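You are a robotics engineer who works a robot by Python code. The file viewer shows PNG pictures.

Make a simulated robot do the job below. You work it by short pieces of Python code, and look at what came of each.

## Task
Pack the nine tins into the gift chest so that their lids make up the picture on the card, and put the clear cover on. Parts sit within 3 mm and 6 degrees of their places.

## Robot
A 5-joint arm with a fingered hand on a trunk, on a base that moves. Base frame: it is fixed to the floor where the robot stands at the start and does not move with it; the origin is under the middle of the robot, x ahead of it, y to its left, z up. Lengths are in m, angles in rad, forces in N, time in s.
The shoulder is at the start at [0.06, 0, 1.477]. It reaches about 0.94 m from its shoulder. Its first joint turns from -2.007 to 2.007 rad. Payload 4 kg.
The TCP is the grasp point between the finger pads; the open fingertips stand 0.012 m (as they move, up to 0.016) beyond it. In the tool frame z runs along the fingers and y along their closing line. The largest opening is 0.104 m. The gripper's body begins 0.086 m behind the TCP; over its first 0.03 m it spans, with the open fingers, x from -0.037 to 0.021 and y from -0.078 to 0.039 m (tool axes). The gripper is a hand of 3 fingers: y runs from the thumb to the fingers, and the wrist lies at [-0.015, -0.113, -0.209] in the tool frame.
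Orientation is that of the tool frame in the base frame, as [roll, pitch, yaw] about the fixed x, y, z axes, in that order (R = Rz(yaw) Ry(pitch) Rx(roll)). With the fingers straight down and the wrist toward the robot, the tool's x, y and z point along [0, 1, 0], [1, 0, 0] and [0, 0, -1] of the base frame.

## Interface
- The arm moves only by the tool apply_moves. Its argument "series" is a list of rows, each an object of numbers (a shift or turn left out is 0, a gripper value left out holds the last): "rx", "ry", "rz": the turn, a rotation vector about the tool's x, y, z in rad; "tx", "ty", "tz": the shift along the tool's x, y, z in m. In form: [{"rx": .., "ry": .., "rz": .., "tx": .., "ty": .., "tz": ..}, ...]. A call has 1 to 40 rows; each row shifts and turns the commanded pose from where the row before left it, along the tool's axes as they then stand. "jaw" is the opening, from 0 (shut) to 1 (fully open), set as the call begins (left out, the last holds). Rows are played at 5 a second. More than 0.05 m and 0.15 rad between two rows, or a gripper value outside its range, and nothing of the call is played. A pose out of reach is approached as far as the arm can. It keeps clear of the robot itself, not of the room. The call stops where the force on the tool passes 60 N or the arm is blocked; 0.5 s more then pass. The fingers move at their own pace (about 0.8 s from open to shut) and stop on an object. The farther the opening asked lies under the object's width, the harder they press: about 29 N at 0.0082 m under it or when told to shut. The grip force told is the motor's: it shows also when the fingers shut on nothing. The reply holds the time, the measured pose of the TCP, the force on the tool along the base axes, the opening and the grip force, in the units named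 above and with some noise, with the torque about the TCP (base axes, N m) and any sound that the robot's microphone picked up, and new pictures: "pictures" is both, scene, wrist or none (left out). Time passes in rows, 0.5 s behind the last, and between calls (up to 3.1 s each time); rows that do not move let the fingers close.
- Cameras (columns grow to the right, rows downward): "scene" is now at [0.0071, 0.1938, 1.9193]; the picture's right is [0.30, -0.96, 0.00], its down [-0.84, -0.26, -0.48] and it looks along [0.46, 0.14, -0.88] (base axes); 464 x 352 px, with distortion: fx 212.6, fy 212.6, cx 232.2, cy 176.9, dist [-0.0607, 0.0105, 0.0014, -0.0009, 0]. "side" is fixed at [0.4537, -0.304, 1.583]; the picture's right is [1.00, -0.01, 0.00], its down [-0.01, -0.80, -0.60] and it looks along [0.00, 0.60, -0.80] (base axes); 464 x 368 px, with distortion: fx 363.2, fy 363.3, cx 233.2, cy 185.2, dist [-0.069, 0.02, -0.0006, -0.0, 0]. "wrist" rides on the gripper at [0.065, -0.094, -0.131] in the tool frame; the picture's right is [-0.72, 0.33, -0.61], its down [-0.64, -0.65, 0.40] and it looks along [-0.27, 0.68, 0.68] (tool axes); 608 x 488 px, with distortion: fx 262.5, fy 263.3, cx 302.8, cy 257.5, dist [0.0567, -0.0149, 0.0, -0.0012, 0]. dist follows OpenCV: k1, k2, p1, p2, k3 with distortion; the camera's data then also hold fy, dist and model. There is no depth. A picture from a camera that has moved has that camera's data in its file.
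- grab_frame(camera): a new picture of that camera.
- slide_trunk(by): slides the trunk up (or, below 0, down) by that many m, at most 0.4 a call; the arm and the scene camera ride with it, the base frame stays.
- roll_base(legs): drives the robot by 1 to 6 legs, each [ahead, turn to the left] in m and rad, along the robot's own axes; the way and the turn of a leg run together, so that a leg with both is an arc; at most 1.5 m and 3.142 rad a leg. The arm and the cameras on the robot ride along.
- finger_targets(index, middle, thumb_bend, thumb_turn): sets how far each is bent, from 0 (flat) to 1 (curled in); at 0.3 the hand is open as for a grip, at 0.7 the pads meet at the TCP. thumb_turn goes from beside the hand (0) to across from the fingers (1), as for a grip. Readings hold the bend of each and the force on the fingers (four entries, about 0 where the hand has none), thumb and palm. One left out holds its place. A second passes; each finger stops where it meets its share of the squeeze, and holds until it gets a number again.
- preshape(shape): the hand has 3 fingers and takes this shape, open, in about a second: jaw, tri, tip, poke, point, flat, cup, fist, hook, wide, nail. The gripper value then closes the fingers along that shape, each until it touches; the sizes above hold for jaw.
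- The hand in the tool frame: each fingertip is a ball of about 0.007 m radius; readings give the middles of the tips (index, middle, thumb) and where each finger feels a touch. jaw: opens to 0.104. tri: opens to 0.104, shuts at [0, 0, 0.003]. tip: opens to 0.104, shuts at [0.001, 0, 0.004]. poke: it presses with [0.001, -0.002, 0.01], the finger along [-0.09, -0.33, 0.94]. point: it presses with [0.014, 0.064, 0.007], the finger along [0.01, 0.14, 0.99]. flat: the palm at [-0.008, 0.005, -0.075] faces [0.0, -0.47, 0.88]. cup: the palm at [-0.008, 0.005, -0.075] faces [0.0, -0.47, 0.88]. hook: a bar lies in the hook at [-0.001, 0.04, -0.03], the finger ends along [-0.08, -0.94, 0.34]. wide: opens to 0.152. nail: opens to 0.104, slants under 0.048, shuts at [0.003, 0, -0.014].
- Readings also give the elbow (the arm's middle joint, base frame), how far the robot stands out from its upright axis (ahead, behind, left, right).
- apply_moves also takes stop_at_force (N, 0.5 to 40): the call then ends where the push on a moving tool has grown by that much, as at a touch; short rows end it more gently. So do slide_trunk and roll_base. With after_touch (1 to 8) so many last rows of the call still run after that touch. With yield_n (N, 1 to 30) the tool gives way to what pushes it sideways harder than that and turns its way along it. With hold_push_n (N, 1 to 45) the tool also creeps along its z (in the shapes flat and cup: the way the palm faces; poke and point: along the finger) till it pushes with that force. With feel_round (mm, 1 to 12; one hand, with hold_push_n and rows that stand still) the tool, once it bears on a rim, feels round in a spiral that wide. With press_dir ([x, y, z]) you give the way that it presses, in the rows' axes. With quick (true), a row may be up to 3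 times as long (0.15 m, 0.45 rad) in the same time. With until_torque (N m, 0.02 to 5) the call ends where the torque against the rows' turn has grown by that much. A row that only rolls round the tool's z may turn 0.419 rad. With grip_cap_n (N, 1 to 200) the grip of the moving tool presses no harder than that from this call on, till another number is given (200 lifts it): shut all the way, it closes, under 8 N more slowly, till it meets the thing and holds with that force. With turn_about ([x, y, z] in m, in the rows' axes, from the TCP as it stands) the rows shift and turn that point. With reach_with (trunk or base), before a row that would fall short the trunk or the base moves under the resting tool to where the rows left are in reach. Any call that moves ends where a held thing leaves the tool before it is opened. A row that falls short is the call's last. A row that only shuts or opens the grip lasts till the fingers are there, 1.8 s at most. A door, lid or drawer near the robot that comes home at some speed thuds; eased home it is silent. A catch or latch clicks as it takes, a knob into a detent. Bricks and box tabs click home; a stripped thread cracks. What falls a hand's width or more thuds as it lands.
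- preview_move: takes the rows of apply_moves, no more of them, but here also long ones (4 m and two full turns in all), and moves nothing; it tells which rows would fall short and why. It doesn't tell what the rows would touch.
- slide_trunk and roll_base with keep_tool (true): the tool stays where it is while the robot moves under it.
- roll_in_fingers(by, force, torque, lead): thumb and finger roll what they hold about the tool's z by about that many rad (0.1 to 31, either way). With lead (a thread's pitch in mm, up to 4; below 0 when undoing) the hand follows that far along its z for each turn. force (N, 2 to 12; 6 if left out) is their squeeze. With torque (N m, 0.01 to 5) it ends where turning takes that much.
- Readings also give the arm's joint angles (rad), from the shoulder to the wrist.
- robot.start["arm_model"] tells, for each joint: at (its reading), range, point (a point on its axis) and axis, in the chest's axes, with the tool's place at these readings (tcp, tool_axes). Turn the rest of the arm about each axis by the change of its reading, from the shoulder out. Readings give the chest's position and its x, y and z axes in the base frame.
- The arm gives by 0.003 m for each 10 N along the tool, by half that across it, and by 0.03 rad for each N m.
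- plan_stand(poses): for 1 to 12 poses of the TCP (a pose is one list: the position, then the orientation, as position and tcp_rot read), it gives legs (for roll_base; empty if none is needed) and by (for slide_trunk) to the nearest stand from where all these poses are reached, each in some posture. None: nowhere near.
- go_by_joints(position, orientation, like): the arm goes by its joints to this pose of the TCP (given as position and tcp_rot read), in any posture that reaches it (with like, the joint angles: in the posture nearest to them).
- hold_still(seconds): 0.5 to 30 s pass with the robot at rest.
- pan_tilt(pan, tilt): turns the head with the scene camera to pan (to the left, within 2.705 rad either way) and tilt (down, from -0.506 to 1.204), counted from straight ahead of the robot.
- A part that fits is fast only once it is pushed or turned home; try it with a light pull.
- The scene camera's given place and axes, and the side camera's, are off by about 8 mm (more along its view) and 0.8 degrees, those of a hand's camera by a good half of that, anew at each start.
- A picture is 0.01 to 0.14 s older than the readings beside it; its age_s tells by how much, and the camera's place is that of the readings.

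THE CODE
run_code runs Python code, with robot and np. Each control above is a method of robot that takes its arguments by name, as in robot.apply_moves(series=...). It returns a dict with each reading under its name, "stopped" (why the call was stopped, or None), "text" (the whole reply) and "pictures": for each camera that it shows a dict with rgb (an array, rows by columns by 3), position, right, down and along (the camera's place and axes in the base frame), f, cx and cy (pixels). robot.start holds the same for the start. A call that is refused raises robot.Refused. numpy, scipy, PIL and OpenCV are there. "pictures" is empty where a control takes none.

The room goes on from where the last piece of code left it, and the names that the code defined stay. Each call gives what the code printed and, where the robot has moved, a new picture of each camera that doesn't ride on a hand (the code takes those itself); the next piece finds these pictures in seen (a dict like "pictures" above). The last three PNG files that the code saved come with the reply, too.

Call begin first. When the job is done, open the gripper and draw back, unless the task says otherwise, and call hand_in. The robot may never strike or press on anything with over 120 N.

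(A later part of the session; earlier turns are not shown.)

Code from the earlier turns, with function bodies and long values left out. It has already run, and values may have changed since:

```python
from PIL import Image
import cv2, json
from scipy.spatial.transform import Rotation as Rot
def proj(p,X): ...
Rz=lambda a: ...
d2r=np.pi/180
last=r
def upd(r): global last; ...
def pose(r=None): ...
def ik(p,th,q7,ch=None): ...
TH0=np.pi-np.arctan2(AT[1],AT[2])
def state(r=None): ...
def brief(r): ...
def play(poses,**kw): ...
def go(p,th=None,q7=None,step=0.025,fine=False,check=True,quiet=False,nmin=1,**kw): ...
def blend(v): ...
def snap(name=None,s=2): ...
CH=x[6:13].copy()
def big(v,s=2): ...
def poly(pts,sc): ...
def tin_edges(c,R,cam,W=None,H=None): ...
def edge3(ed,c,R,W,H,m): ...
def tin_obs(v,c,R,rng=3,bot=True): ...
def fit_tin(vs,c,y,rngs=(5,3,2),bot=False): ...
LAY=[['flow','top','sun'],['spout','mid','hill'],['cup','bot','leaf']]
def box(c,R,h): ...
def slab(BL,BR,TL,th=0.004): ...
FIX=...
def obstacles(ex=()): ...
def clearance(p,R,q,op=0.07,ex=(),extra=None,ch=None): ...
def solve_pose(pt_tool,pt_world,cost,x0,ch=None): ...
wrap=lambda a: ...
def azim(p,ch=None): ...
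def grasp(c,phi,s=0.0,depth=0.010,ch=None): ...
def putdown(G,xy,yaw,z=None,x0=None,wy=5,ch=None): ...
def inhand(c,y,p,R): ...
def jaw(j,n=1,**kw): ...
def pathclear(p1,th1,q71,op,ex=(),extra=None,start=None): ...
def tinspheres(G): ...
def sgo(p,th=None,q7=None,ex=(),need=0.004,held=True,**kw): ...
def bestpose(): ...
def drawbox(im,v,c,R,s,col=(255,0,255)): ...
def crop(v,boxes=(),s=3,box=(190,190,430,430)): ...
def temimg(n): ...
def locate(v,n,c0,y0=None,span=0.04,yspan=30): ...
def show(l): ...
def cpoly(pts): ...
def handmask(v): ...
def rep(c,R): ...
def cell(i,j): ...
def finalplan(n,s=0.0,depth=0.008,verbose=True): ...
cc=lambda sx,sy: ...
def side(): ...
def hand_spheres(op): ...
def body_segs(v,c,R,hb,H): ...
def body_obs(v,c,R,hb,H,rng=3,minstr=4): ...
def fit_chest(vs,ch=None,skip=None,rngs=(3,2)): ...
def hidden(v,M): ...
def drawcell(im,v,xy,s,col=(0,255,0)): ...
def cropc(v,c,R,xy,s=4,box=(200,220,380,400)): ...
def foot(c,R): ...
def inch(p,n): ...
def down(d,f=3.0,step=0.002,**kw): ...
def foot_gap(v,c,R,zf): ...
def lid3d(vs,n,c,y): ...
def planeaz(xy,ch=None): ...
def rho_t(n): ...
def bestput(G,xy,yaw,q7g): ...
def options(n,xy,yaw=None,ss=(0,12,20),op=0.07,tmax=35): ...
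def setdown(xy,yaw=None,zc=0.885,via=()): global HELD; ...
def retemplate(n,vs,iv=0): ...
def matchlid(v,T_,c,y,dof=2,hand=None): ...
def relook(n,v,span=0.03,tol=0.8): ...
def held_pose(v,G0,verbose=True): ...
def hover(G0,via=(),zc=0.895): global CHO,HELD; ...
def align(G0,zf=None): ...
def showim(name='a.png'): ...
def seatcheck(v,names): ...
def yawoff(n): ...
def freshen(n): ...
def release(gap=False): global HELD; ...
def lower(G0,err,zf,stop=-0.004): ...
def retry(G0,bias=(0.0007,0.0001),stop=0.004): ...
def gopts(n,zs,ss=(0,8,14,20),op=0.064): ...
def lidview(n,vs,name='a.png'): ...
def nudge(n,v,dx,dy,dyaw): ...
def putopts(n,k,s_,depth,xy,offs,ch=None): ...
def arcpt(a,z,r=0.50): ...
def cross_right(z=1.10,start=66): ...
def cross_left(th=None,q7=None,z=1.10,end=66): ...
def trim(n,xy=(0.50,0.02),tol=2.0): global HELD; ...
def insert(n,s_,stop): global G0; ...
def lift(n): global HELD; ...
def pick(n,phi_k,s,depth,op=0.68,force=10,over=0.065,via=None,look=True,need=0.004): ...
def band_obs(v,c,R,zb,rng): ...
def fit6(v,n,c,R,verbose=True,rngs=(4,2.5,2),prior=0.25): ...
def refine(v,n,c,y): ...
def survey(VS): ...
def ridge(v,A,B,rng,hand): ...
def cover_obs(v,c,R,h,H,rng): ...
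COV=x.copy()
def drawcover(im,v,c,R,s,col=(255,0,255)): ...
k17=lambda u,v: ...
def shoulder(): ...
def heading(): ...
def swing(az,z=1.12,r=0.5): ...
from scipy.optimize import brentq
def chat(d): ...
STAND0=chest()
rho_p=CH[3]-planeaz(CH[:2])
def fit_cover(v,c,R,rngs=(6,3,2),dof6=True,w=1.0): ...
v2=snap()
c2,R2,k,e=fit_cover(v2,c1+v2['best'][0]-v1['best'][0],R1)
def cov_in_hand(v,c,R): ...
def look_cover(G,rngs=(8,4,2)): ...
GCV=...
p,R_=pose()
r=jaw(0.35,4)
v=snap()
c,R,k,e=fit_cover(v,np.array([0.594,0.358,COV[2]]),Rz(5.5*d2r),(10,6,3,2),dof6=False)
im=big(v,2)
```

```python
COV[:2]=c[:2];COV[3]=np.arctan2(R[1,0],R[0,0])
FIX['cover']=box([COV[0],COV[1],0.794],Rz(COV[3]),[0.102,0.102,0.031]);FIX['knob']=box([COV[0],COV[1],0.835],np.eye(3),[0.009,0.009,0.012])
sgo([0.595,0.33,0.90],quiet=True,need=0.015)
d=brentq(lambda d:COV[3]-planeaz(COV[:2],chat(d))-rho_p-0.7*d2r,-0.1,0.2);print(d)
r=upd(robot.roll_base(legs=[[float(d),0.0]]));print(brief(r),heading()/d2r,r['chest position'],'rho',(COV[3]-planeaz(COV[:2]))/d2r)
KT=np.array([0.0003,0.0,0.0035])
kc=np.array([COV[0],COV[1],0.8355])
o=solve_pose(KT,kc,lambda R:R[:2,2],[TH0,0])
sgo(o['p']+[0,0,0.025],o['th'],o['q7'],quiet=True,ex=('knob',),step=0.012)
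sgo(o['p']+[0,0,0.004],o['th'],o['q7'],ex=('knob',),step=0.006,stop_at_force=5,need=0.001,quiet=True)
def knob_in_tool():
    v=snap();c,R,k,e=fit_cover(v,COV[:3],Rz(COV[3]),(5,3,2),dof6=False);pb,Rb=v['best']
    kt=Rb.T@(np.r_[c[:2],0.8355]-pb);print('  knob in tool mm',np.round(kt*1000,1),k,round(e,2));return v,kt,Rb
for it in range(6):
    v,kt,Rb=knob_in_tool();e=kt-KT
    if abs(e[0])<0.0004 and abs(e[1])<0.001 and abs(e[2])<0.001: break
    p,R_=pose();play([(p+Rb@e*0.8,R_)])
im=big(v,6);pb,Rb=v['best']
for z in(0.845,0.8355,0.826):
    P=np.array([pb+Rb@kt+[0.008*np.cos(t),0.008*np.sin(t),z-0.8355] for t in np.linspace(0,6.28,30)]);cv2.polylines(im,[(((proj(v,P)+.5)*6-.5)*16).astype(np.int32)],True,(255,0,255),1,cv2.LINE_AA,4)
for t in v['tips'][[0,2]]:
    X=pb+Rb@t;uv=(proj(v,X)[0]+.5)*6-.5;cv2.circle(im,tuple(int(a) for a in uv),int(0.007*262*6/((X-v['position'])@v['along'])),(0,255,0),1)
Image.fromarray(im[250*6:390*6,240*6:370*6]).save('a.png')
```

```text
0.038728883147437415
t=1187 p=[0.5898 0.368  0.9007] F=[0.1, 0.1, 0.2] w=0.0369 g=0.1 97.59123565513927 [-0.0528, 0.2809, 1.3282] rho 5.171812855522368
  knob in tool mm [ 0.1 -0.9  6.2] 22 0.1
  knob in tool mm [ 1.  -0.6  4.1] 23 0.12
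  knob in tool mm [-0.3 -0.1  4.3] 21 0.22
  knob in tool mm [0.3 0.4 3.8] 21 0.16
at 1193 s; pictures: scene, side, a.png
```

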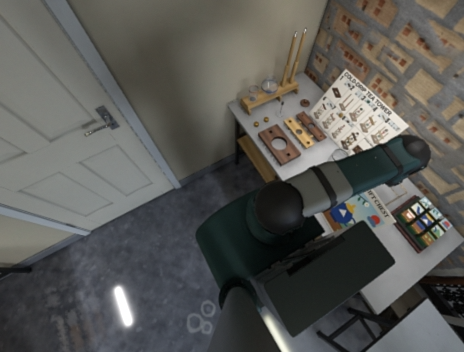

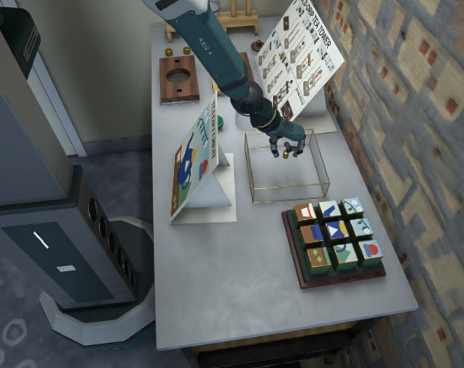

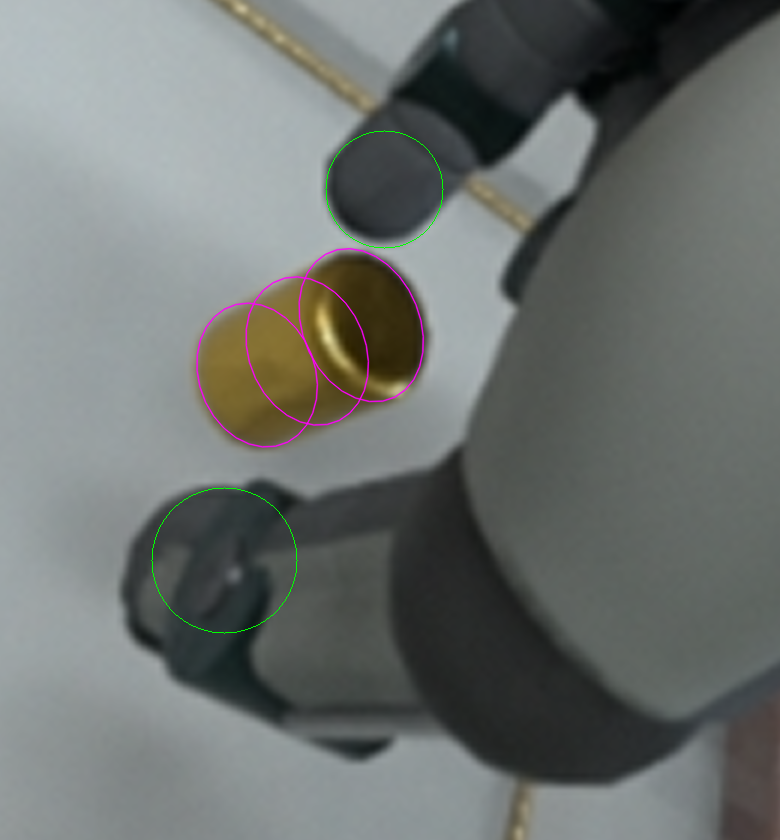

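```python
r=jaw(0.0,6,grip_cap_n=12);upd(robot.hold_still(seconds=2));print(last['text'])
v1=snap();c1,R1,k,e=fit_cover(v1,COV[:3],Rz(COV[3]));print(rep(c1,R1),k,e);GCV=cov_in_hand(v1,c1,R1)
p,R_=pose();r=play([(p+[0,0,0.002*i],R_) for i in range(1,7)]);print(brief(r))
v,c,R,GCV=look_cover(GCV)
for k in range(4):
    upd(robot.hold_still(seconds=4));v,c,R,GCV=look_cover(GCV)
print(last['fingertips'],last['touch'],last['grip_width'],last['gripper_force'])
Image.fromarray(np.hstack([crop(v_,s=4,box=(230,240,380,400)) for v_ in(v1,v)])).save('a.png')
```

```text
time_s: 1198.0
position: [0.5992, 0.3574, 0.8397]
tcp_rot: [3.138, 0.001, 1.573]
force: [-0.3, 0.3, -0.2]
mean force: [-0.22, 0.1, 0.04]
torque: [-0.02, -0.01, -0.02]
grip_width: 0.0105
gripper_force: 11.6
shape: tip
bend: [0.65, 1.0, 0.66, 1.0]
finger forces: [10.6, 0.0, 0.0, 0.0, 10.5, 0.0]
fingertips: [[0.0012, 0.0112, 0.0037], [-0.0078, -0.0034, -0.06], [0.0003, -0.0123, 0.0025]]
touch: [[0.0008, 0.008, 0.0045], -, [0.0003, -0.0081, 0.003]]
joint angles: [1.703, 1.428, 0.0, 1.208, 0.0, -0.141, -0.002]
elbow: [0.2817, 0.3411, 1.3402]
trunk travel left (down, up): [-0.841, 0.149]
robot x, y, heading: [-0.0559, 0.2807, 1.702]
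stands out: [0.286, 0.286, 0.326, 0.699]
chest position: [-0.0519, 0.2831, 1.3272]
chest axes: [[-0.1322, 0.9912, 0.0], [-0.9912, -0.1322, 0.0002], [0.0002, 0.0, 1.0]]
head pan, tilt: [-0.499, 1.15]
c=[0.5993 0.3576 0.7612] yaw=5.3 lean(x,y)=[-0.1  0.2] 22 0.06312629793003911
t=1200 p=[0.5996 0.356  0.8509] F=[-0.7, -0.1, -3.8] w=0.0103 g=11.7 | touch: [[0.0009, 0.0078, 0.0043], -, [0.0002, -0.0078, 0.0026]]
  cover c=[0.597  0.3564 0.7738] yaw=7.70 lean=[0.62 0.43] 21 0.04 | moved in hand mm [-1.  -2.6  0. ] deg [ 0.74 -0.23 -2.33] [-0.08, -0.16, -3.22] [10.0, 0.0, 0.1, 0.0, 10.1, 0.0]
  cover c=[0.5981 0.3586 0.7742] yaw=7.69 lean=[-0.02 -0.4 ] 21 0.03 | moved in hand mm [2.  0.9 0. ] deg [-0.62  0.83  0.01] [0.05, 0.02, -4.01] [10.8, 0.0, 0.1, 0.1, 10.8, 0.1]
  cover c=[0.6    0.3595 0.7739] yaw=5.32 lean=[-0.14 -0.55] 21 0.07 | moved in hand mm [1.  1.7 0.4] deg [-0.07  0.14  2.37] [0.24, 0.17, -3.58] [10.9, 0.1, 0.0, 0.0, 10.8, 0.1]
  cover c=[0.6001 0.3591 0.7739] yaw=6.28 lean=[-0.04 -0.37] 22 0.06 | moved in hand mm [-0.4  0.   0. ] deg [ 0.09 -0.17 -0.96] [0.24, 0.03, -3.75] [11.0, 0.0, 0.1, 0.1, 11.0, 0.2]
  cover c=[0.5999 0.3591 0.7737] yaw=6.28 lean=[-0.01 -0.35] 22 0.05 | moved in hand mm [-0. -0.  0.] deg [ 0.01 -0.02 -0.  ] [0.29, -0.22, -3.33] [11.0, 0.1, 0.1, 0.0, 10.8, 0.1]
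[[0.0011, 0.0117, 0.004], [-0.0095, -0.0021, -0.0586], [0.0014, -0.0129, 0.0032]] [[0.0022, 0.0084, 0.0037], None, [0.0008, -0.0082, 0.003]] 0.0107 12.0
at 1219 s; pictures: scene, side, a.png
```

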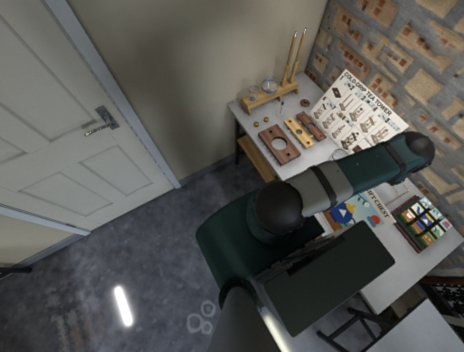

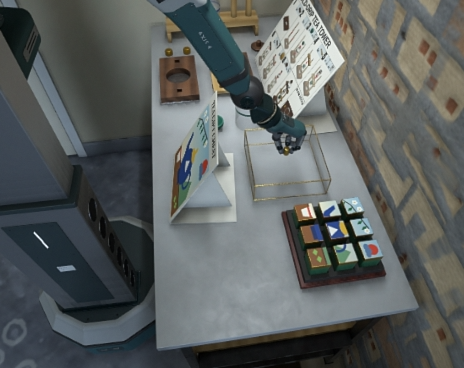

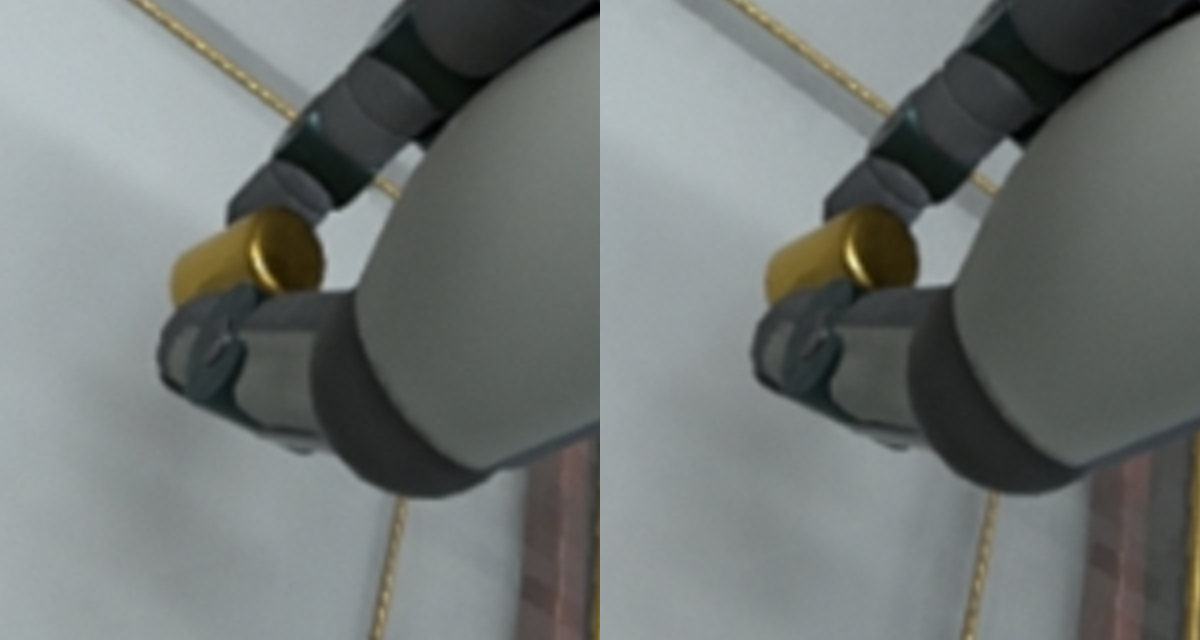

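```python
import inspect
v,c,R,GCV=look_cover(GCV)
FIX.pop('cover',None);FIX.pop('knob',None)
p,th,q7=state()
go([p[0],p[1],0.94],TH0,0.0,step=0.008)
v,c,R,GCV=look_cover(GCV)
yawc=np.arctan2(R[1,0],R[0,0]);rho=yawc-planeaz(state()[0][:2])
print('rho',rho/d2r)
f=lambda d:CH[3]-planeaz(CH[:2],chat(d))-rho
d=brentq(f,-0.45,0.0);print('drive',d,chat(d)[0], STAND0)
im=cv2.resize(v['rgb'],None,fx=2,fy=2,interpolation=cv2.INTER_CUBIC);drawcover(im,v,c,R,2)
from PIL import Image
Image.fromarray(im).save('w.png')
```

```text
cover c=[0.5999 0.3591 0.7737] yaw=6.28 lean=[-0.02 -0.34] 22 0.06 | moved in hand mm [-0.  0.  0.] deg [-0.01 -0.01 -0.  ] [-0.01, -0.02, -3.6] [10.9, 0.0, 0.0, 0.0, 10.9, 0.0]
t=1222 p=[0.6009 0.358  0.9394] F=[-0.8, -1.0, -3.0] w=0.0107 g=11.9 | touch: [[0.0022, 0.008, 0.0041], -, [0.0011, -0.0078, 0.0028]]
  cover c=[0.6002 0.3599 0.8619] yaw=6.54 lean=[ 0.42 -0.72] 21 0.05 | moved in hand mm [ 0.4 -0.   0.1] deg [-0.02  0.29 -0.34] [0.02, -0.3, -3.75] [10.8, 0.0, 0.1, 0.0, 10.8, 0.0]
rho 6.415816739430414
drive -0.26253873559922886 [-0.0169  0.0229  1.3272] (array([-0.0148, -0.0005,  1.3275]), array([[-0.1356, -0.9908,  0.0004],
       [ 0.9908, -0.1356,  0.    ],
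       [ 0.0001,  0.0004,  1.    ]]))
at 1222 s; pictures: scene, side, w.png
```

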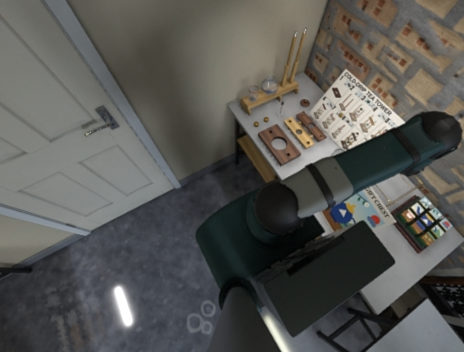

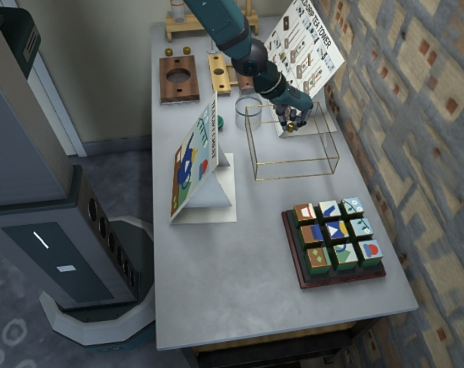

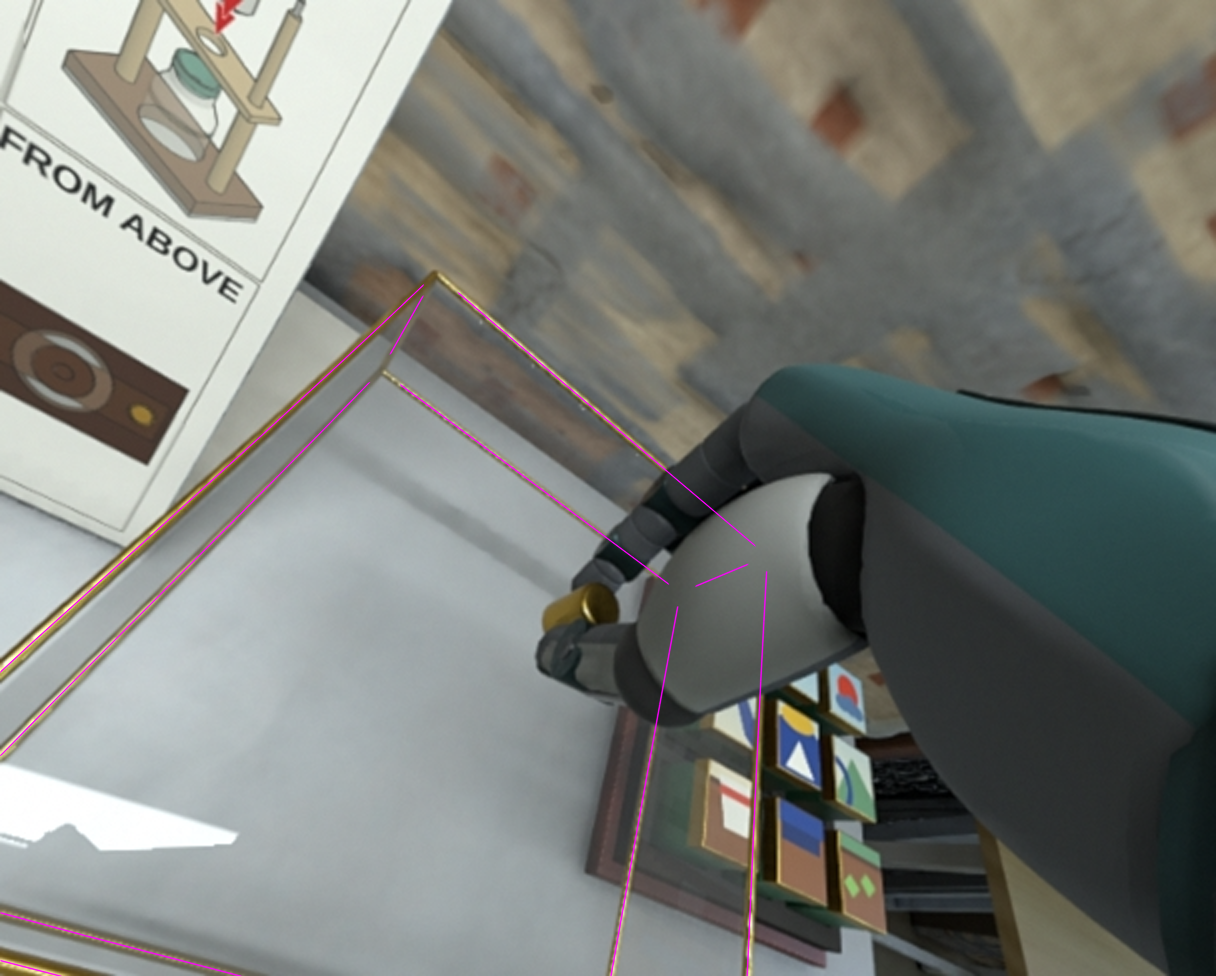

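```python
r=upd(robot.roll_base(legs=[[-0.25,0.0]],stop_at_force=8))
print(brief(r),r['stopped'],r['robot x, y, heading'])
v,c,R,GCV=look_cover(GCV)
yawc=np.arctan2(R[1,0],R[0,0]);rho=yawc-planeaz(state()[0][:2])
print('rho',rho/d2r)
f=lambda d:CH[3]-planeaz(CH[:2],chat(d))-rho
d=brentq(f,-0.2,0.2);print('drive',d,chat(d)[0])
im=cv2.resize(v['rgb'],None,fx=2,fy=2,interpolation=cv2.INTER_CUBIC);drawcover(im,v,c,R,2)
Image.fromarray(im).save('w.png')
```

```text
t=1228 p=[0.6341 0.1053 0.9395] F=[-1.0, -0.4, -3.6] w=0.0107 g=12.1 | touch: [[0.002, 0.008, 0.0038], -, [0.0009, -0.0081, 0.0028]] None [-0.0183, 0.0343, 1.703]
  cover c=[0.6328 0.1085 0.862 ] yaw=6.48 lean=[ 0.38 -0.15] 18 0.08 | moved in hand mm [-0.7 -0.2 -0.1] deg [-0.05 -0.52  0.03] [0.06, 0.02, -3.59] [10.8, 0.0, 0.1, 0.0, 10.8, 0.1]
rho 6.356386495175613
drive -0.010945136012864903 [-0.0185  0.022   1.3263]
at 1228 s; pictures: scene, side, w.png
```

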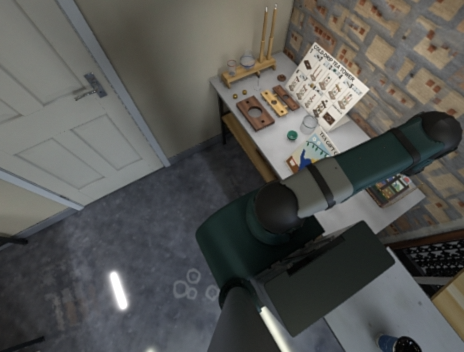

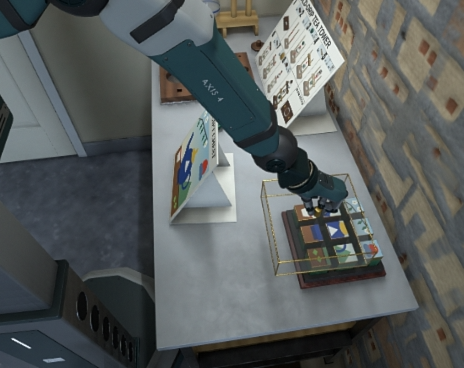

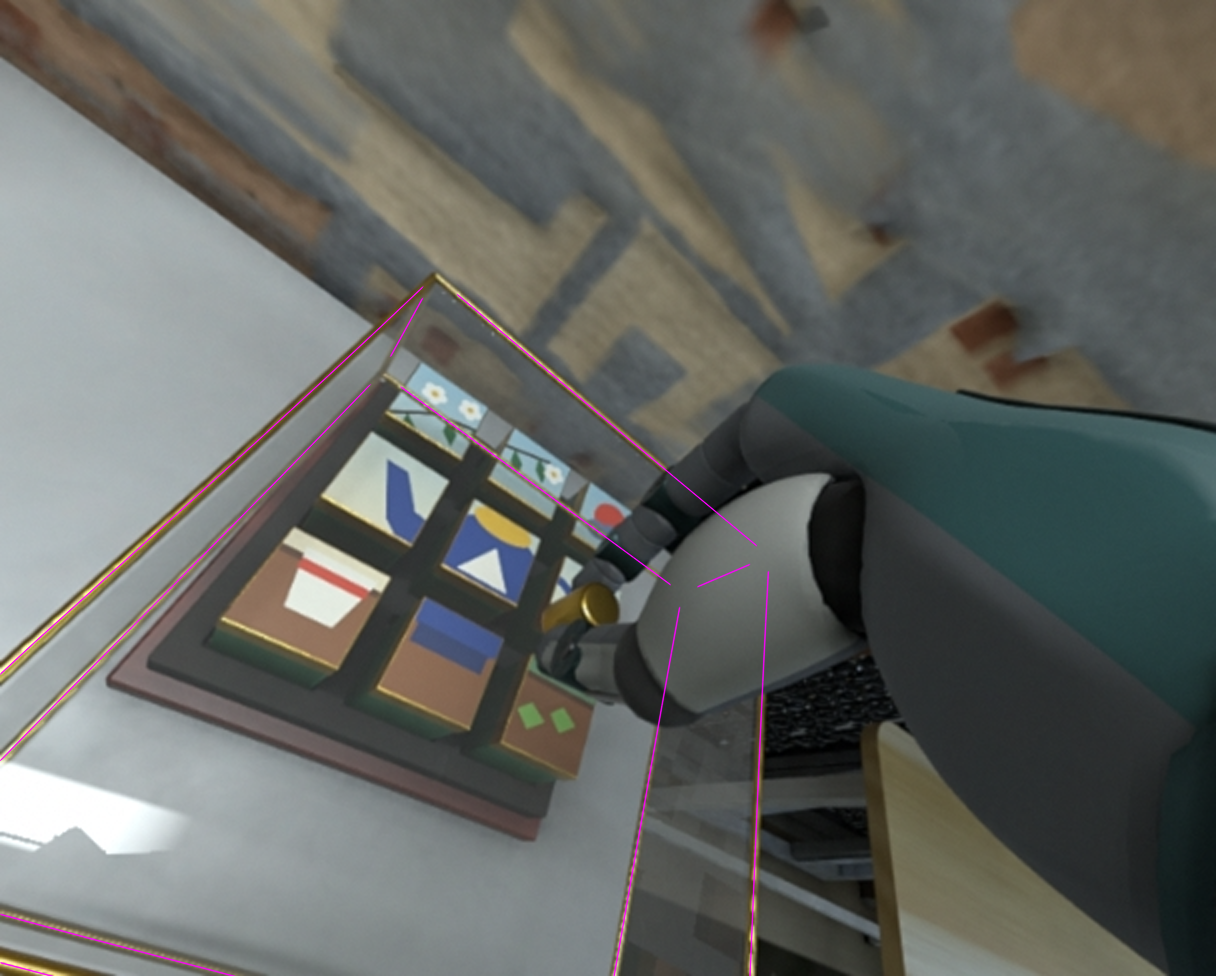

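```python
r=upd(robot.roll_base(legs=[[-0.011,0.0]],stop_at_force=8))
print(brief(r),r['stopped'],r['robot x, y, heading'])
def cov_target(zb,q7=0.0,th=TH0,xy=None):
    xy=CH[:2] if xy is None else xy
    p=np.array([xy[0],xy[1],zb+0.078])
    for i in range(4):
        q,Rt,ok=ik(p,th,q7);p=np.array([xy[0],xy[1],zb])-Rt@GCV[0]
    Rc_=Rt@GCV[1]
    return p,np.arctan2(Rc_[1,0],Rc_[0,0])/d2r,Rc_[:2,2]/d2r,ok
print(cov_target(0.86))
pt=cov_target(0.86)[0]
go(pt,TH0,0.0,step=0.008)
v,c,R,GCV=look_cover(GCV)
im=cv2.resize(v['rgb'],None,fx=2,fy=2,interpolation=cv2.INTER_CUBIC);drawcover(im,v,c,R,2)
Image.fromarray(im).save('w.png')
```

```text
t=1229 p=[0.6352 0.0938 0.9382] F=[0.7, -0.7, -3.2] w=0.0107 g=13.2 | touch: [[0.0014, 0.008, 0.0044], -, [0.0016, -0.0079, 0.0029]] None [-0.0164, 0.0201, 1.706]
(array([0.702 , 0.1212, 0.938 ]), np.float64(8.567961931747055), array([ 0.1406, -0.214 ]), True)
t=1232 p=[0.7022 0.1225 0.9386] F=[0.3, 0.0, -3.6] w=0.0111 g=11.8 | touch: [[0.0023, 0.0079, 0.0038], -, [0.001, -0.0082, 0.003]]
  cover c=[0.7011 0.1238 0.8618] yaw=9.06 lean=[-0.04 -0.33] 20 0.05 | moved in hand mm [ 0.2 -0.9 -0.1] deg [-0.14  0.29 -0.3 ] [-0.42, 0.08, -3.98] [10.9, 0.0, 0.1, 0.1, 10.7, 0.0]
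at 1232 s; pictures: scene, side, w.png
```

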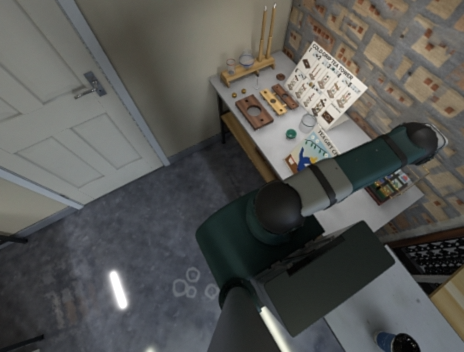

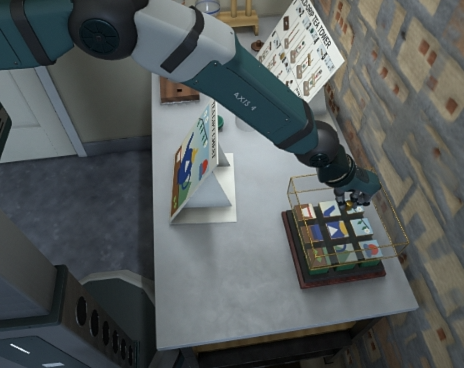

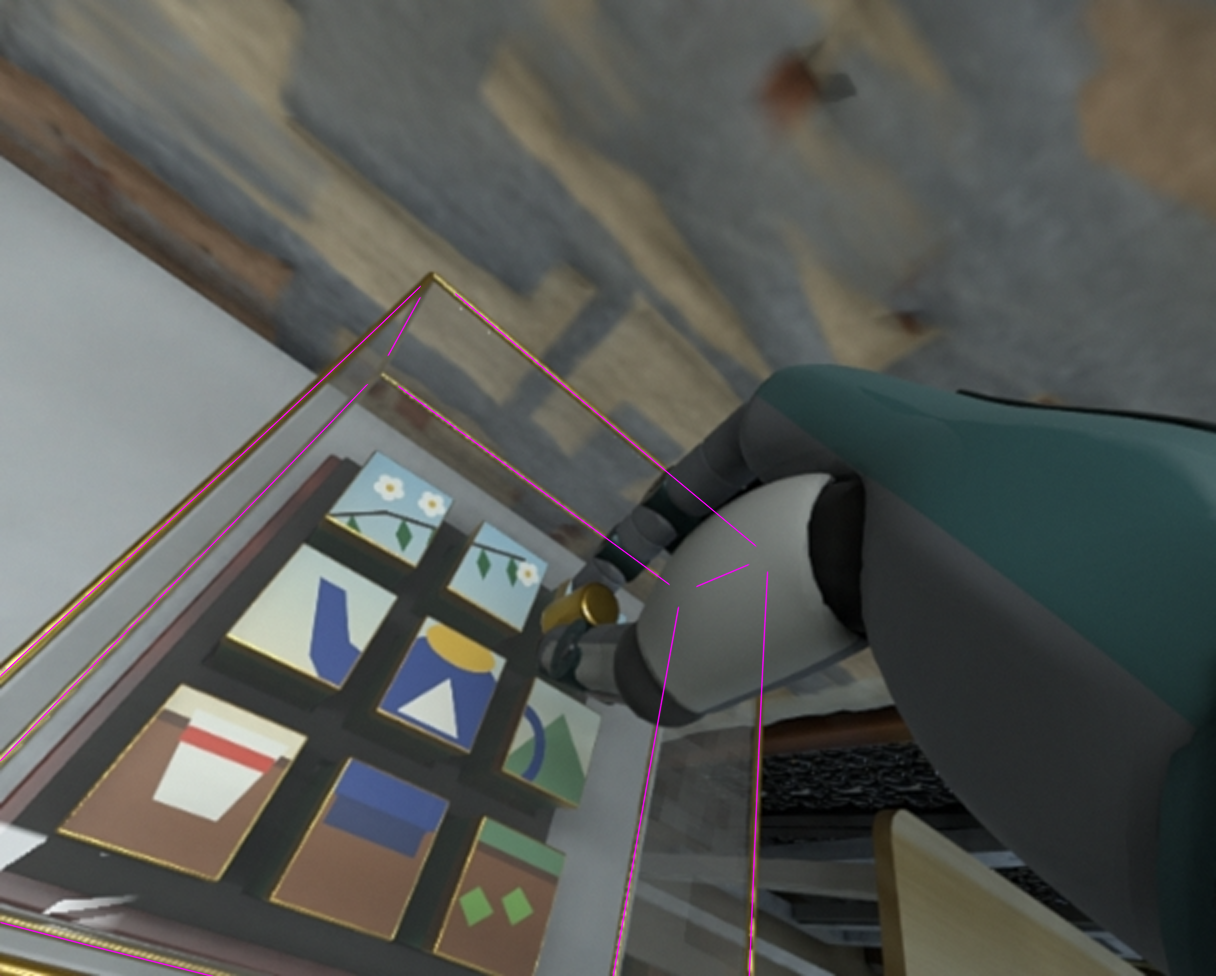

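```python
def rel(v,c,R):
    ch,n,e=fit_chest([v])
    print('  chest fit',ch[[0,1]],ch[3]/d2r,n,round(e,2))
    d=Rz(-ch[3])[:2,:2]@(c[:2]-ch[:2]);print('  cover-chest(fit) mm',np.round(d*1000,1),'yaw',round((np.arctan2(R[1,0],R[0,0])-ch[3])/d2r,2))
    d=Rz(-CH[3])[:2,:2]@(c[:2]-CH[:2]);print('  cover-chest(CH) mm',np.round(d*1000,1),'yaw',round((np.arctan2(R[1,0],R[0,0])-CH[3])/d2r,2),'z',c[2])
rel(v,c,R)
seatcheck(v,[k for row in LAY for k in row])
pt=cov_target(0.802)[0];print(cov_target(0.802))
go(pt,TH0,0.0,step=0.004,stop_at_force=4.0,check=False)
v,c,R,GCV=look_cover(GCV);rel(v,c,R)
seatcheck(v,[k for row in LAY for k in row])
im=cv2.resize(v['rgb'],None,fx=2,fy=2,interpolation=cv2.INTER_CUBIC);drawcover(im,v,c,R,2)
Image.fromarray(im).save('w.png')
```

```text
chest fit [0.7012 0.1226] 8.513060189527879 0 9
  cover-chest(fit) mm [0.1 1.2] yaw 0.55
  cover-chest(CH) mm [0.1 1.2] yaw 0.55 z 0.8617732474119544
  seated flow [0.6 0.3 0. ] yaw 1.9 vis 1.00 5.2
  seated top [ 1.4 -1.3  0. ] yaw -0.2 vis 1.00 8.1
  seated sun [-9.2  8.7  0. ] yaw -11.5 vis 0.87 39.9
  seated spout [ 2.2 -0.6  0. ] yaw -0.2 vis 1.00 3.3
  seated mid [ 1.4 -0.3  0. ] yaw 1.1 vis 1.00 3.8
  seated cup [ 0.5 -0.7  0. ] yaw 0.4 vis 1.00 8.6
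  seated bot [-0.3 -1.   0. ] yaw 0.2 vis 1.00 3.0
  seated leaf [ 0.1 -0.2  0. ] yaw -1.4 vis 1.00 2.1
(array([0.7029, 0.121 , 0.8798]), np.float64(8.754410512208981), array([ 0.01  , -0.4528]), True)
t=1236 p=[0.7022 0.1215 0.8815] F=[0.5, -0.8, -3.2] w=0.0108 g=12.0 | touch: [[0.0018, 0.008, 0.0043], -, [0.0016, -0.0083, 0.0022]]
  cover c=[0.7003 0.1229 0.8038] yaw=9.27 lean=[ 0.11 -0.16] 12 0.03 | moved in hand mm [-0.4 -0.6  0. ] deg [ 0.06 -0.37 -0.6 ] [0.04, -0.16, -3.5] [10.4, 0.1, 0.0, 0.0, 10.4, 0.1]
  chest fit [0.7012 0.1226] 8.513060189527879 0 9
  cover-chest(fit) mm [-0.8  0.4] yaw 0.76
  cover-chest(CH) mm [-0.8  0.4] yaw 0.76 z 0.8037953500222214
  seated flow [0.8 0.4 0. ] yaw 1.7 vis 1.00 4.3
  seated top [ 1.7 -1.3  0. ] yaw -0.3 vis 1.00 10.2
  seated spout [ 2.2 -0.6  0. ] yaw 0.1 vis 1.00 4.3
  seated mid [ 1.3 -0.1  0. ] yaw 2.2 vis 0.87 21.9
  seated cup [ 0.3 -0.5  0. ] yaw 0.4 vis 1.00 9.7
  seated bot [-0.6 -1.2  0. ] yaw 0.2 vis 1.00 3.8
  seated leaf [-0.1 -0.6  0. ] yaw -1.4 vis 0.90 3.6
at 1236 s; pictures: scene, side, w.png
```

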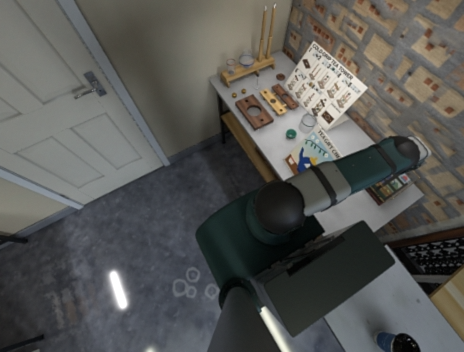

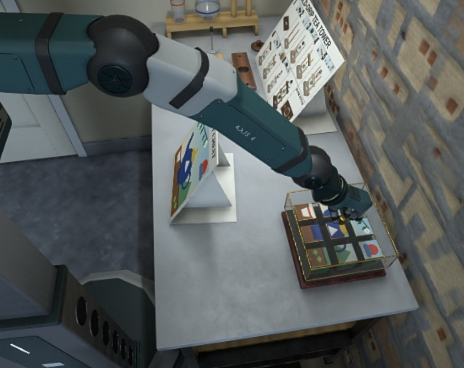

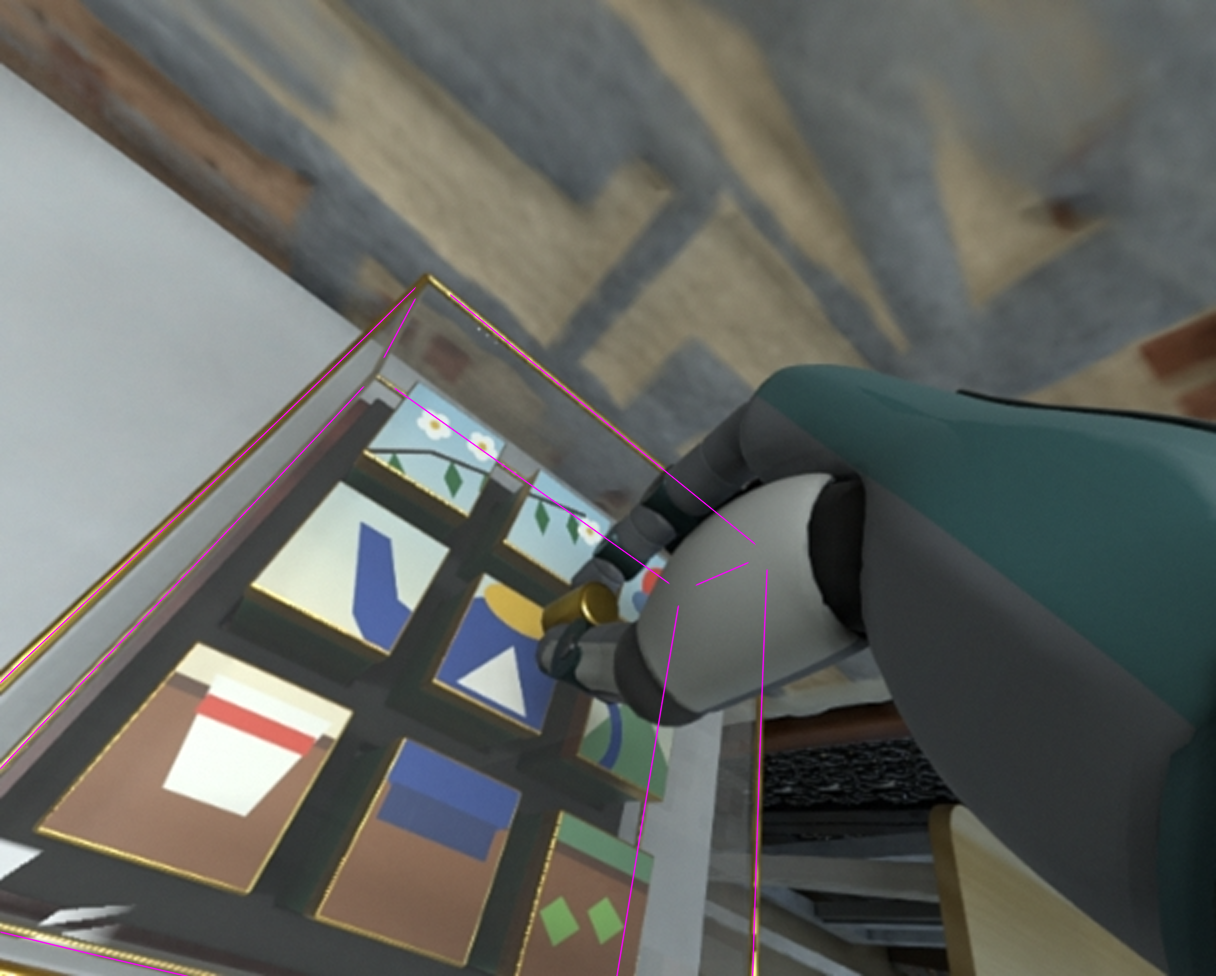

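```python
for q in (-0.015,0,0.015): print(q,cov_target(0.799,q7=q))
print(state())
qs=np.linspace(-0.03,0.03,61);cost=[(cov_target(0.799,q7=q)[1]-8.51)**2+0.5*np.sum(cov_target(0.799,q7=q)[2]**2) for q in qs];qb=qs[np.argmin(cost)];print('q7',qb)
xy=CH[:2]+[0.0005,-0.0003]
pt=cov_target(0.799,q7=qb,xy=xy)[0]
go(pt,TH0,qb,step=0.003,stop_at_force=4.0,check=False,fine=True)
v,c,R,GCV=look_cover(GCV);rel(v,c,R)
im=cv2.resize(v['rgb'],None,fx=2,fy=2,interpolation=cv2.INTER_CUBIC);drawcover(im,v,c,R,2)
Image.fromarray(im).save('w.png')
```

```text
-0.015 (array([0.7035, 0.1222, 0.8769]), np.float64(10.170282466180165), array([0.0375, 0.4349]), True)
0 (array([0.7035, 0.1215, 0.8769]), np.float64(9.384987409211487), array([ 0.0585, -0.0823]), True)
0.015 (array([0.7035, 0.1208, 0.8769]), np.float64(8.599385026603336), array([ 0.0714, -0.5998]), True)
(array([0.7022, 0.1216, 0.8815]), np.float64(2.4960000000000004), np.float64(0.002))
q7 0.013000000000000005
t=1239 p=[0.7048 0.1207 0.8781] F=[0.1, -0.5, -3.3] w=0.0102 g=11.9 | touch: [[0.0008, 0.0088, 0.0048], -, [0.0019, -0.0084, 0.0029]]
  cover c=[0.7035 0.1199 0.8006] yaw=6.26 lean=[0.74 0.28] 15 0.06 | moved in hand mm [-1.7 -0.3  0.1] deg [ 0.83 -0.77  2.42] [0.42, -0.04, -3.16] [11.0, 0.0, 0.0, 0.0, 10.9, 0.0]
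  chest fit [0.7012 0.1226] 8.513060189527879 0 9
  cover-chest(fit) mm [ 1.9 -3.1] yaw -2.25
  cover-chest(CH) mm [ 1.9 -3.1] yaw -2.25 z 0.8005622365795982
at 1239 s; pictures: scene, side, w.png
```

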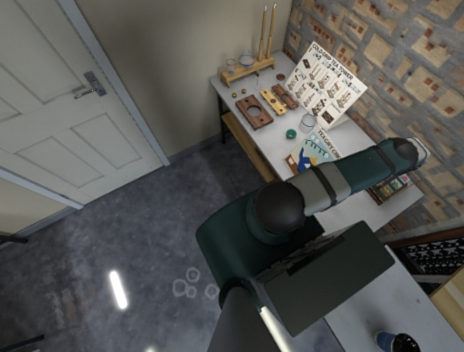

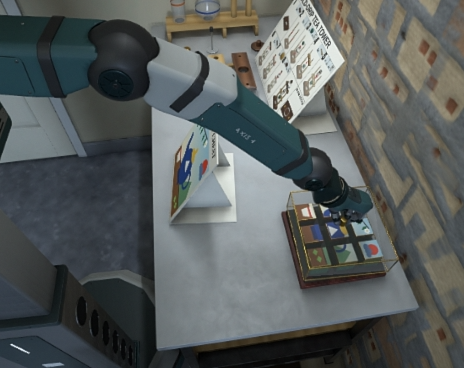

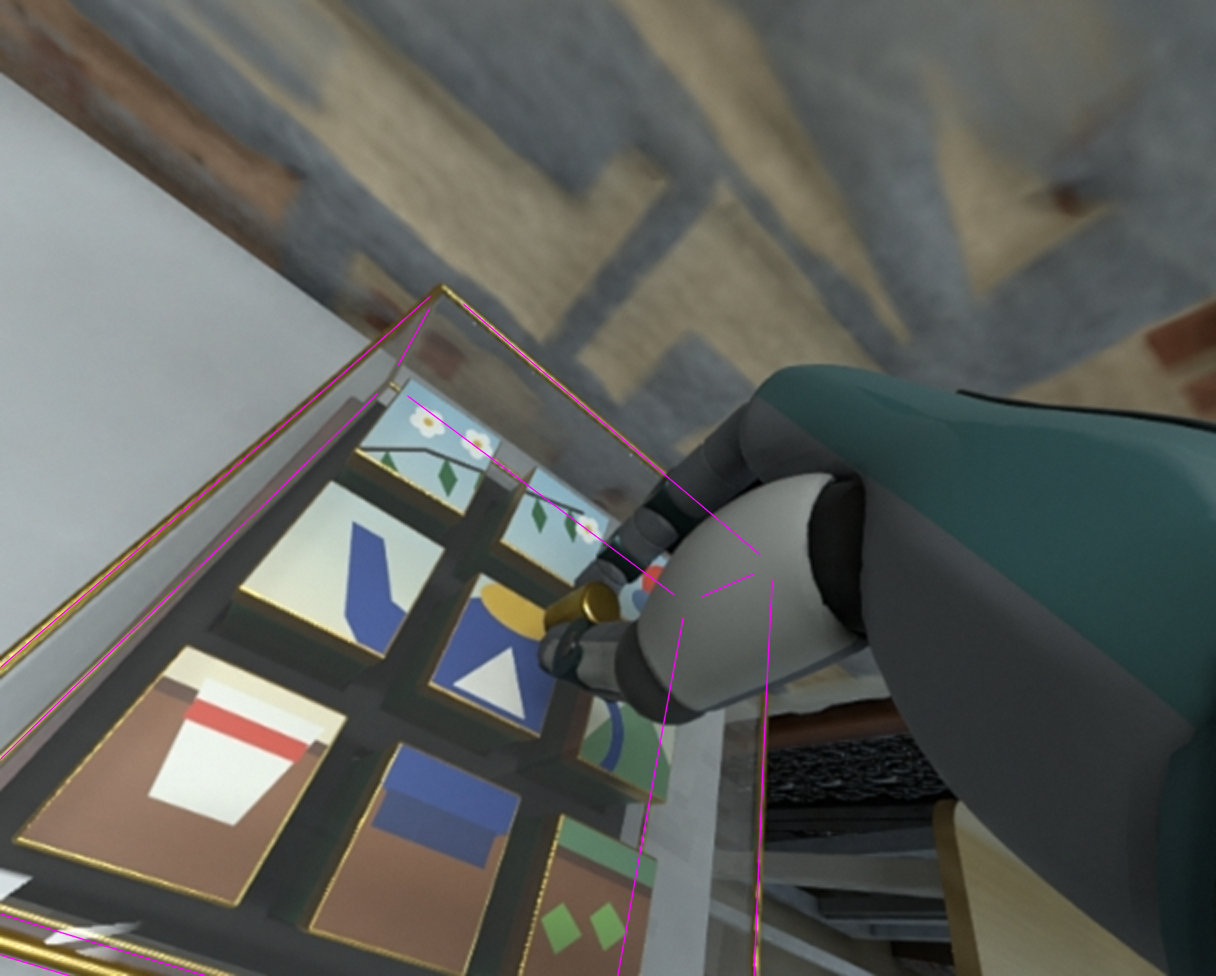

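```python
def align(zb,wl=0.3,xy=None):
    xy=CH[:2]+[0.0005,-0.0003] if xy is None else xy
    best=None
    for q in np.linspace(-0.04,0.04,41):
        for dt in np.linspace(-0.02,0.02,9):
            t=cov_target(zb,q7=q,th=TH0+dt,xy=xy);cst=(t[1]-8.51)**2+wl*np.sum(t[2]**2)
            if best is None or cst<best[0]: best=(cst,q,TH0+dt,t)
    print('align q7=%.3f dth=%.3f'%(best[1],best[2]-TH0),best[3]);return best[3][0],best[2],best[1]
v,c,R,GCV=look_cover(GCV);rel(v,c,R)
pt,thb,qb=align(0.801)
go(pt,thb,qb,step=0.002,stop_at_force=4.0,check=False,nmin=4)
v,c,R,GCV=look_cover(GCV);rel(v,c,R)
v,c,R,GCV=look_cover(GCV);rel(v,c,R)
im=cv2.resize(v['rgb'],None,fx=2,fy=2,interpolation=cv2.INTER_CUBIC);drawcover(im,v,c,R,2)
Image.fromarray(im).save('w.png')
```

```text
cover c=[0.7028 0.1203 0.7994] yaw=5.72 lean=[1.23 0.04] 15 0.07 | moved in hand mm [0.2 0.4 0.1] deg [0.04 0.08 0.3 ] [-0.27, 0.32, -3.42] [11.1, 0.0, 0.0, 0.1, 10.9, 0.1]
  chest fit [0.7012 0.1226] 8.513060189527879 0 9
  cover-chest(fit) mm [ 1.2 -2.6] yaw -2.79
  cover-chest(CH) mm [ 1.2 -2.6] yaw -2.79 z 0.7993937378197514
align q7=-0.028 dth=-0.015 (array([0.7025, 0.124 , 0.8791]), np.float64(8.206749821265499), array([-0.0114,  1.5685]), True)
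t=1241 p=[0.7024 0.1243 0.8792] F=[0.1, 0.4, -3.3] w=0.0101 g=11.8 | touch: [[0.0009, 0.0082, 0.0037], -, [-0.0002, -0.0076, 0.0029]]
  cover c=[0.7014 0.1233 0.8014] yaw=10.80 lean=[-0.24  0.8 ] 15 0.07 | moved in hand mm [ 0.7 -0.9 -0.2] deg [-0.06  0.63 -2.75] [-0.22, -0.03, -3.52] [11.3, 0.0, 0.0, 0.0, 11.1, 0.0]
  chest fit [0.7012 0.1226] 8.513060189527879 0 9
  cover-chest(fit) mm [0.4 0.6] yaw 2.28
  cover-chest(CH) mm [0.4 0.6] yaw 2.28 z 0.8014114274726203
  cover c=[0.7012 0.1233 0.8015] yaw=11.00 lean=[-0.22  0.7 ] 16 0.08 | moved in hand mm [ 0.1 -0.2 -0.1] deg [ 0.01  0.1  -0.2 ] [-0.03, 0.11, -3.46] [11.2, 0.1, 0.1, 0.0, 11.1, 0.0]
  chest fit [0.7012 0.1226] 8.513060189527879 0 9
  cover-chest(fit) mm [0.1 0.7] yaw 2.49
  cover-chest(CH) mm [0.1 0.7] yaw 2.49 z 0.801541093213022
at 1242 s; pictures: scene, side, w.png
```

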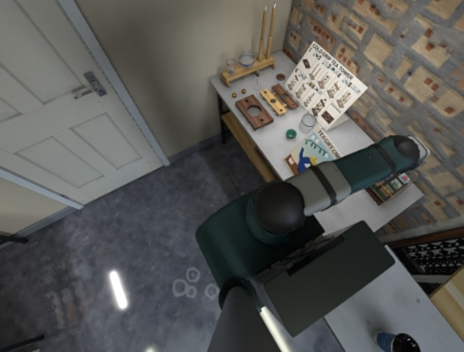

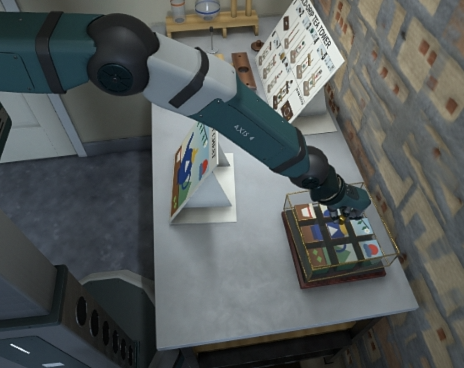

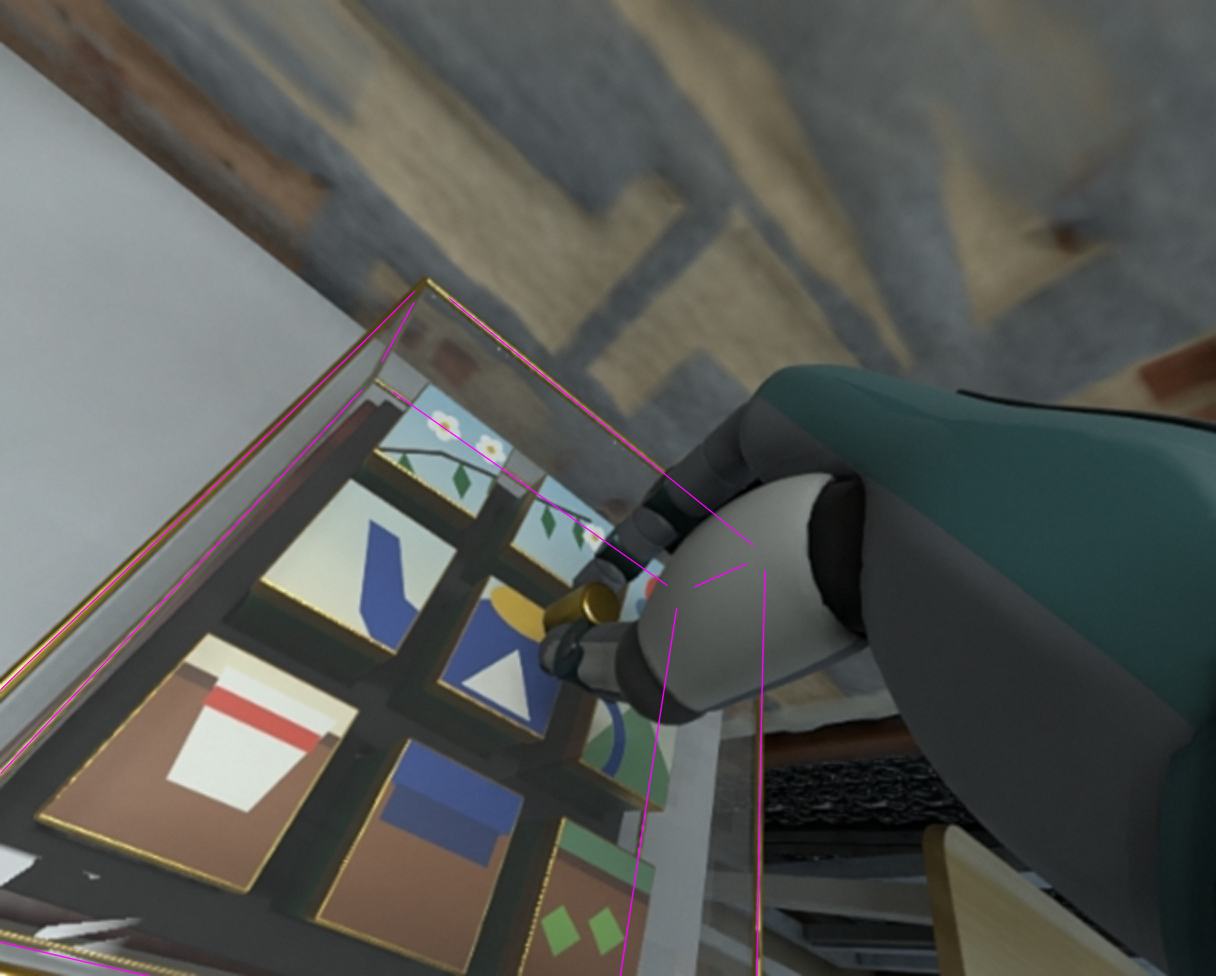

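```python
def errs(c,R):
    d=Rz(-CH[3])[:2,:2]@(c[:2]-CH[:2]-[0.0005,-0.0003])*1000;y=(np.arctan2(R[1,0],R[0,0])-CH[3])/d2r
    return d,y,np.abs(d).max()+abs(y)*1.7
ok=False
for it in range(6):
    pt,thb,qb=align(0.799,wl=0.5)
    go(pt,thb,qb,step=0.002,stop_at_force=4.0,check=False,nmin=4)
    v,c,R,GCV=look_cover(GCV);d,y,e=errs(c,R);print('   err',d,y,e)
    if e<2.4: ok=True;break
if ok:
    r=down(0.014,f=3.5,step=0.003);print(brief(r),r['stopped'])
    v,c,R,GCV=look_cover(GCV);print('   err',errs(c,R))
im=cv2.resize(v['rgb'],None,fx=2,fy=2,interpolation=cv2.INTER_CUBIC);drawcover(im,v,c,R,2)
Image.fromarray(im).save('w.png')
```

```text
align q7=0.018 dth=-0.015 (array([0.7038, 0.1211, 0.8769]), np.float64(8.716932820180864), array([ 0.0363, -0.737 ]), True)
t=1243 p=[0.7042 0.1213 0.8766] F=[0.1, -1.0, -4.3] w=0.0101 g=12.3 | touch: [[0.001, 0.0078, 0.0037], -, [0.0002, -0.0087, 0.0027]]
  cover c=[0.703  0.122  0.7992] yaw=8.67 lean=[ 0.05 -0.5 ] 13 0.04 | moved in hand mm [-0.2  0.3  0.1] deg [ 0.   -0.21  0.02] [0.39, -0.33, -3.41] [11.2, 0.1, 0.0, 0.0, 11.2, 0.0]
   err [ 1.2703 -0.4996] 0.15651855128034628 1.5364159675950466
t=1245 p=[0.7038 0.1205 0.8636] F=[-0.5, -0.3, -3.8] w=0.0101 g=11.6 | touch: [[0.0009, 0.0077, 0.004], -, [0.0001, -0.0081, 0.0028]] None
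  cover c=[0.7017 0.1212 0.7858] yaw=8.33 lean=[ 0.67 -0.19] 11 0.03 | moved in hand mm [-0.4 -0.6  0.1] deg [ 0.64 -0.32  0.35] [-0.33, -0.21, -3.35] [11.2, 0.1, 0.0, 0.1, 11.3, 0.1]
   err (array([-0.111 , -1.1299]), np.float64(-0.18124054449121665), np.float64(1.437978393179555))
at 1246 s; pictures: scene, side, w.png
```

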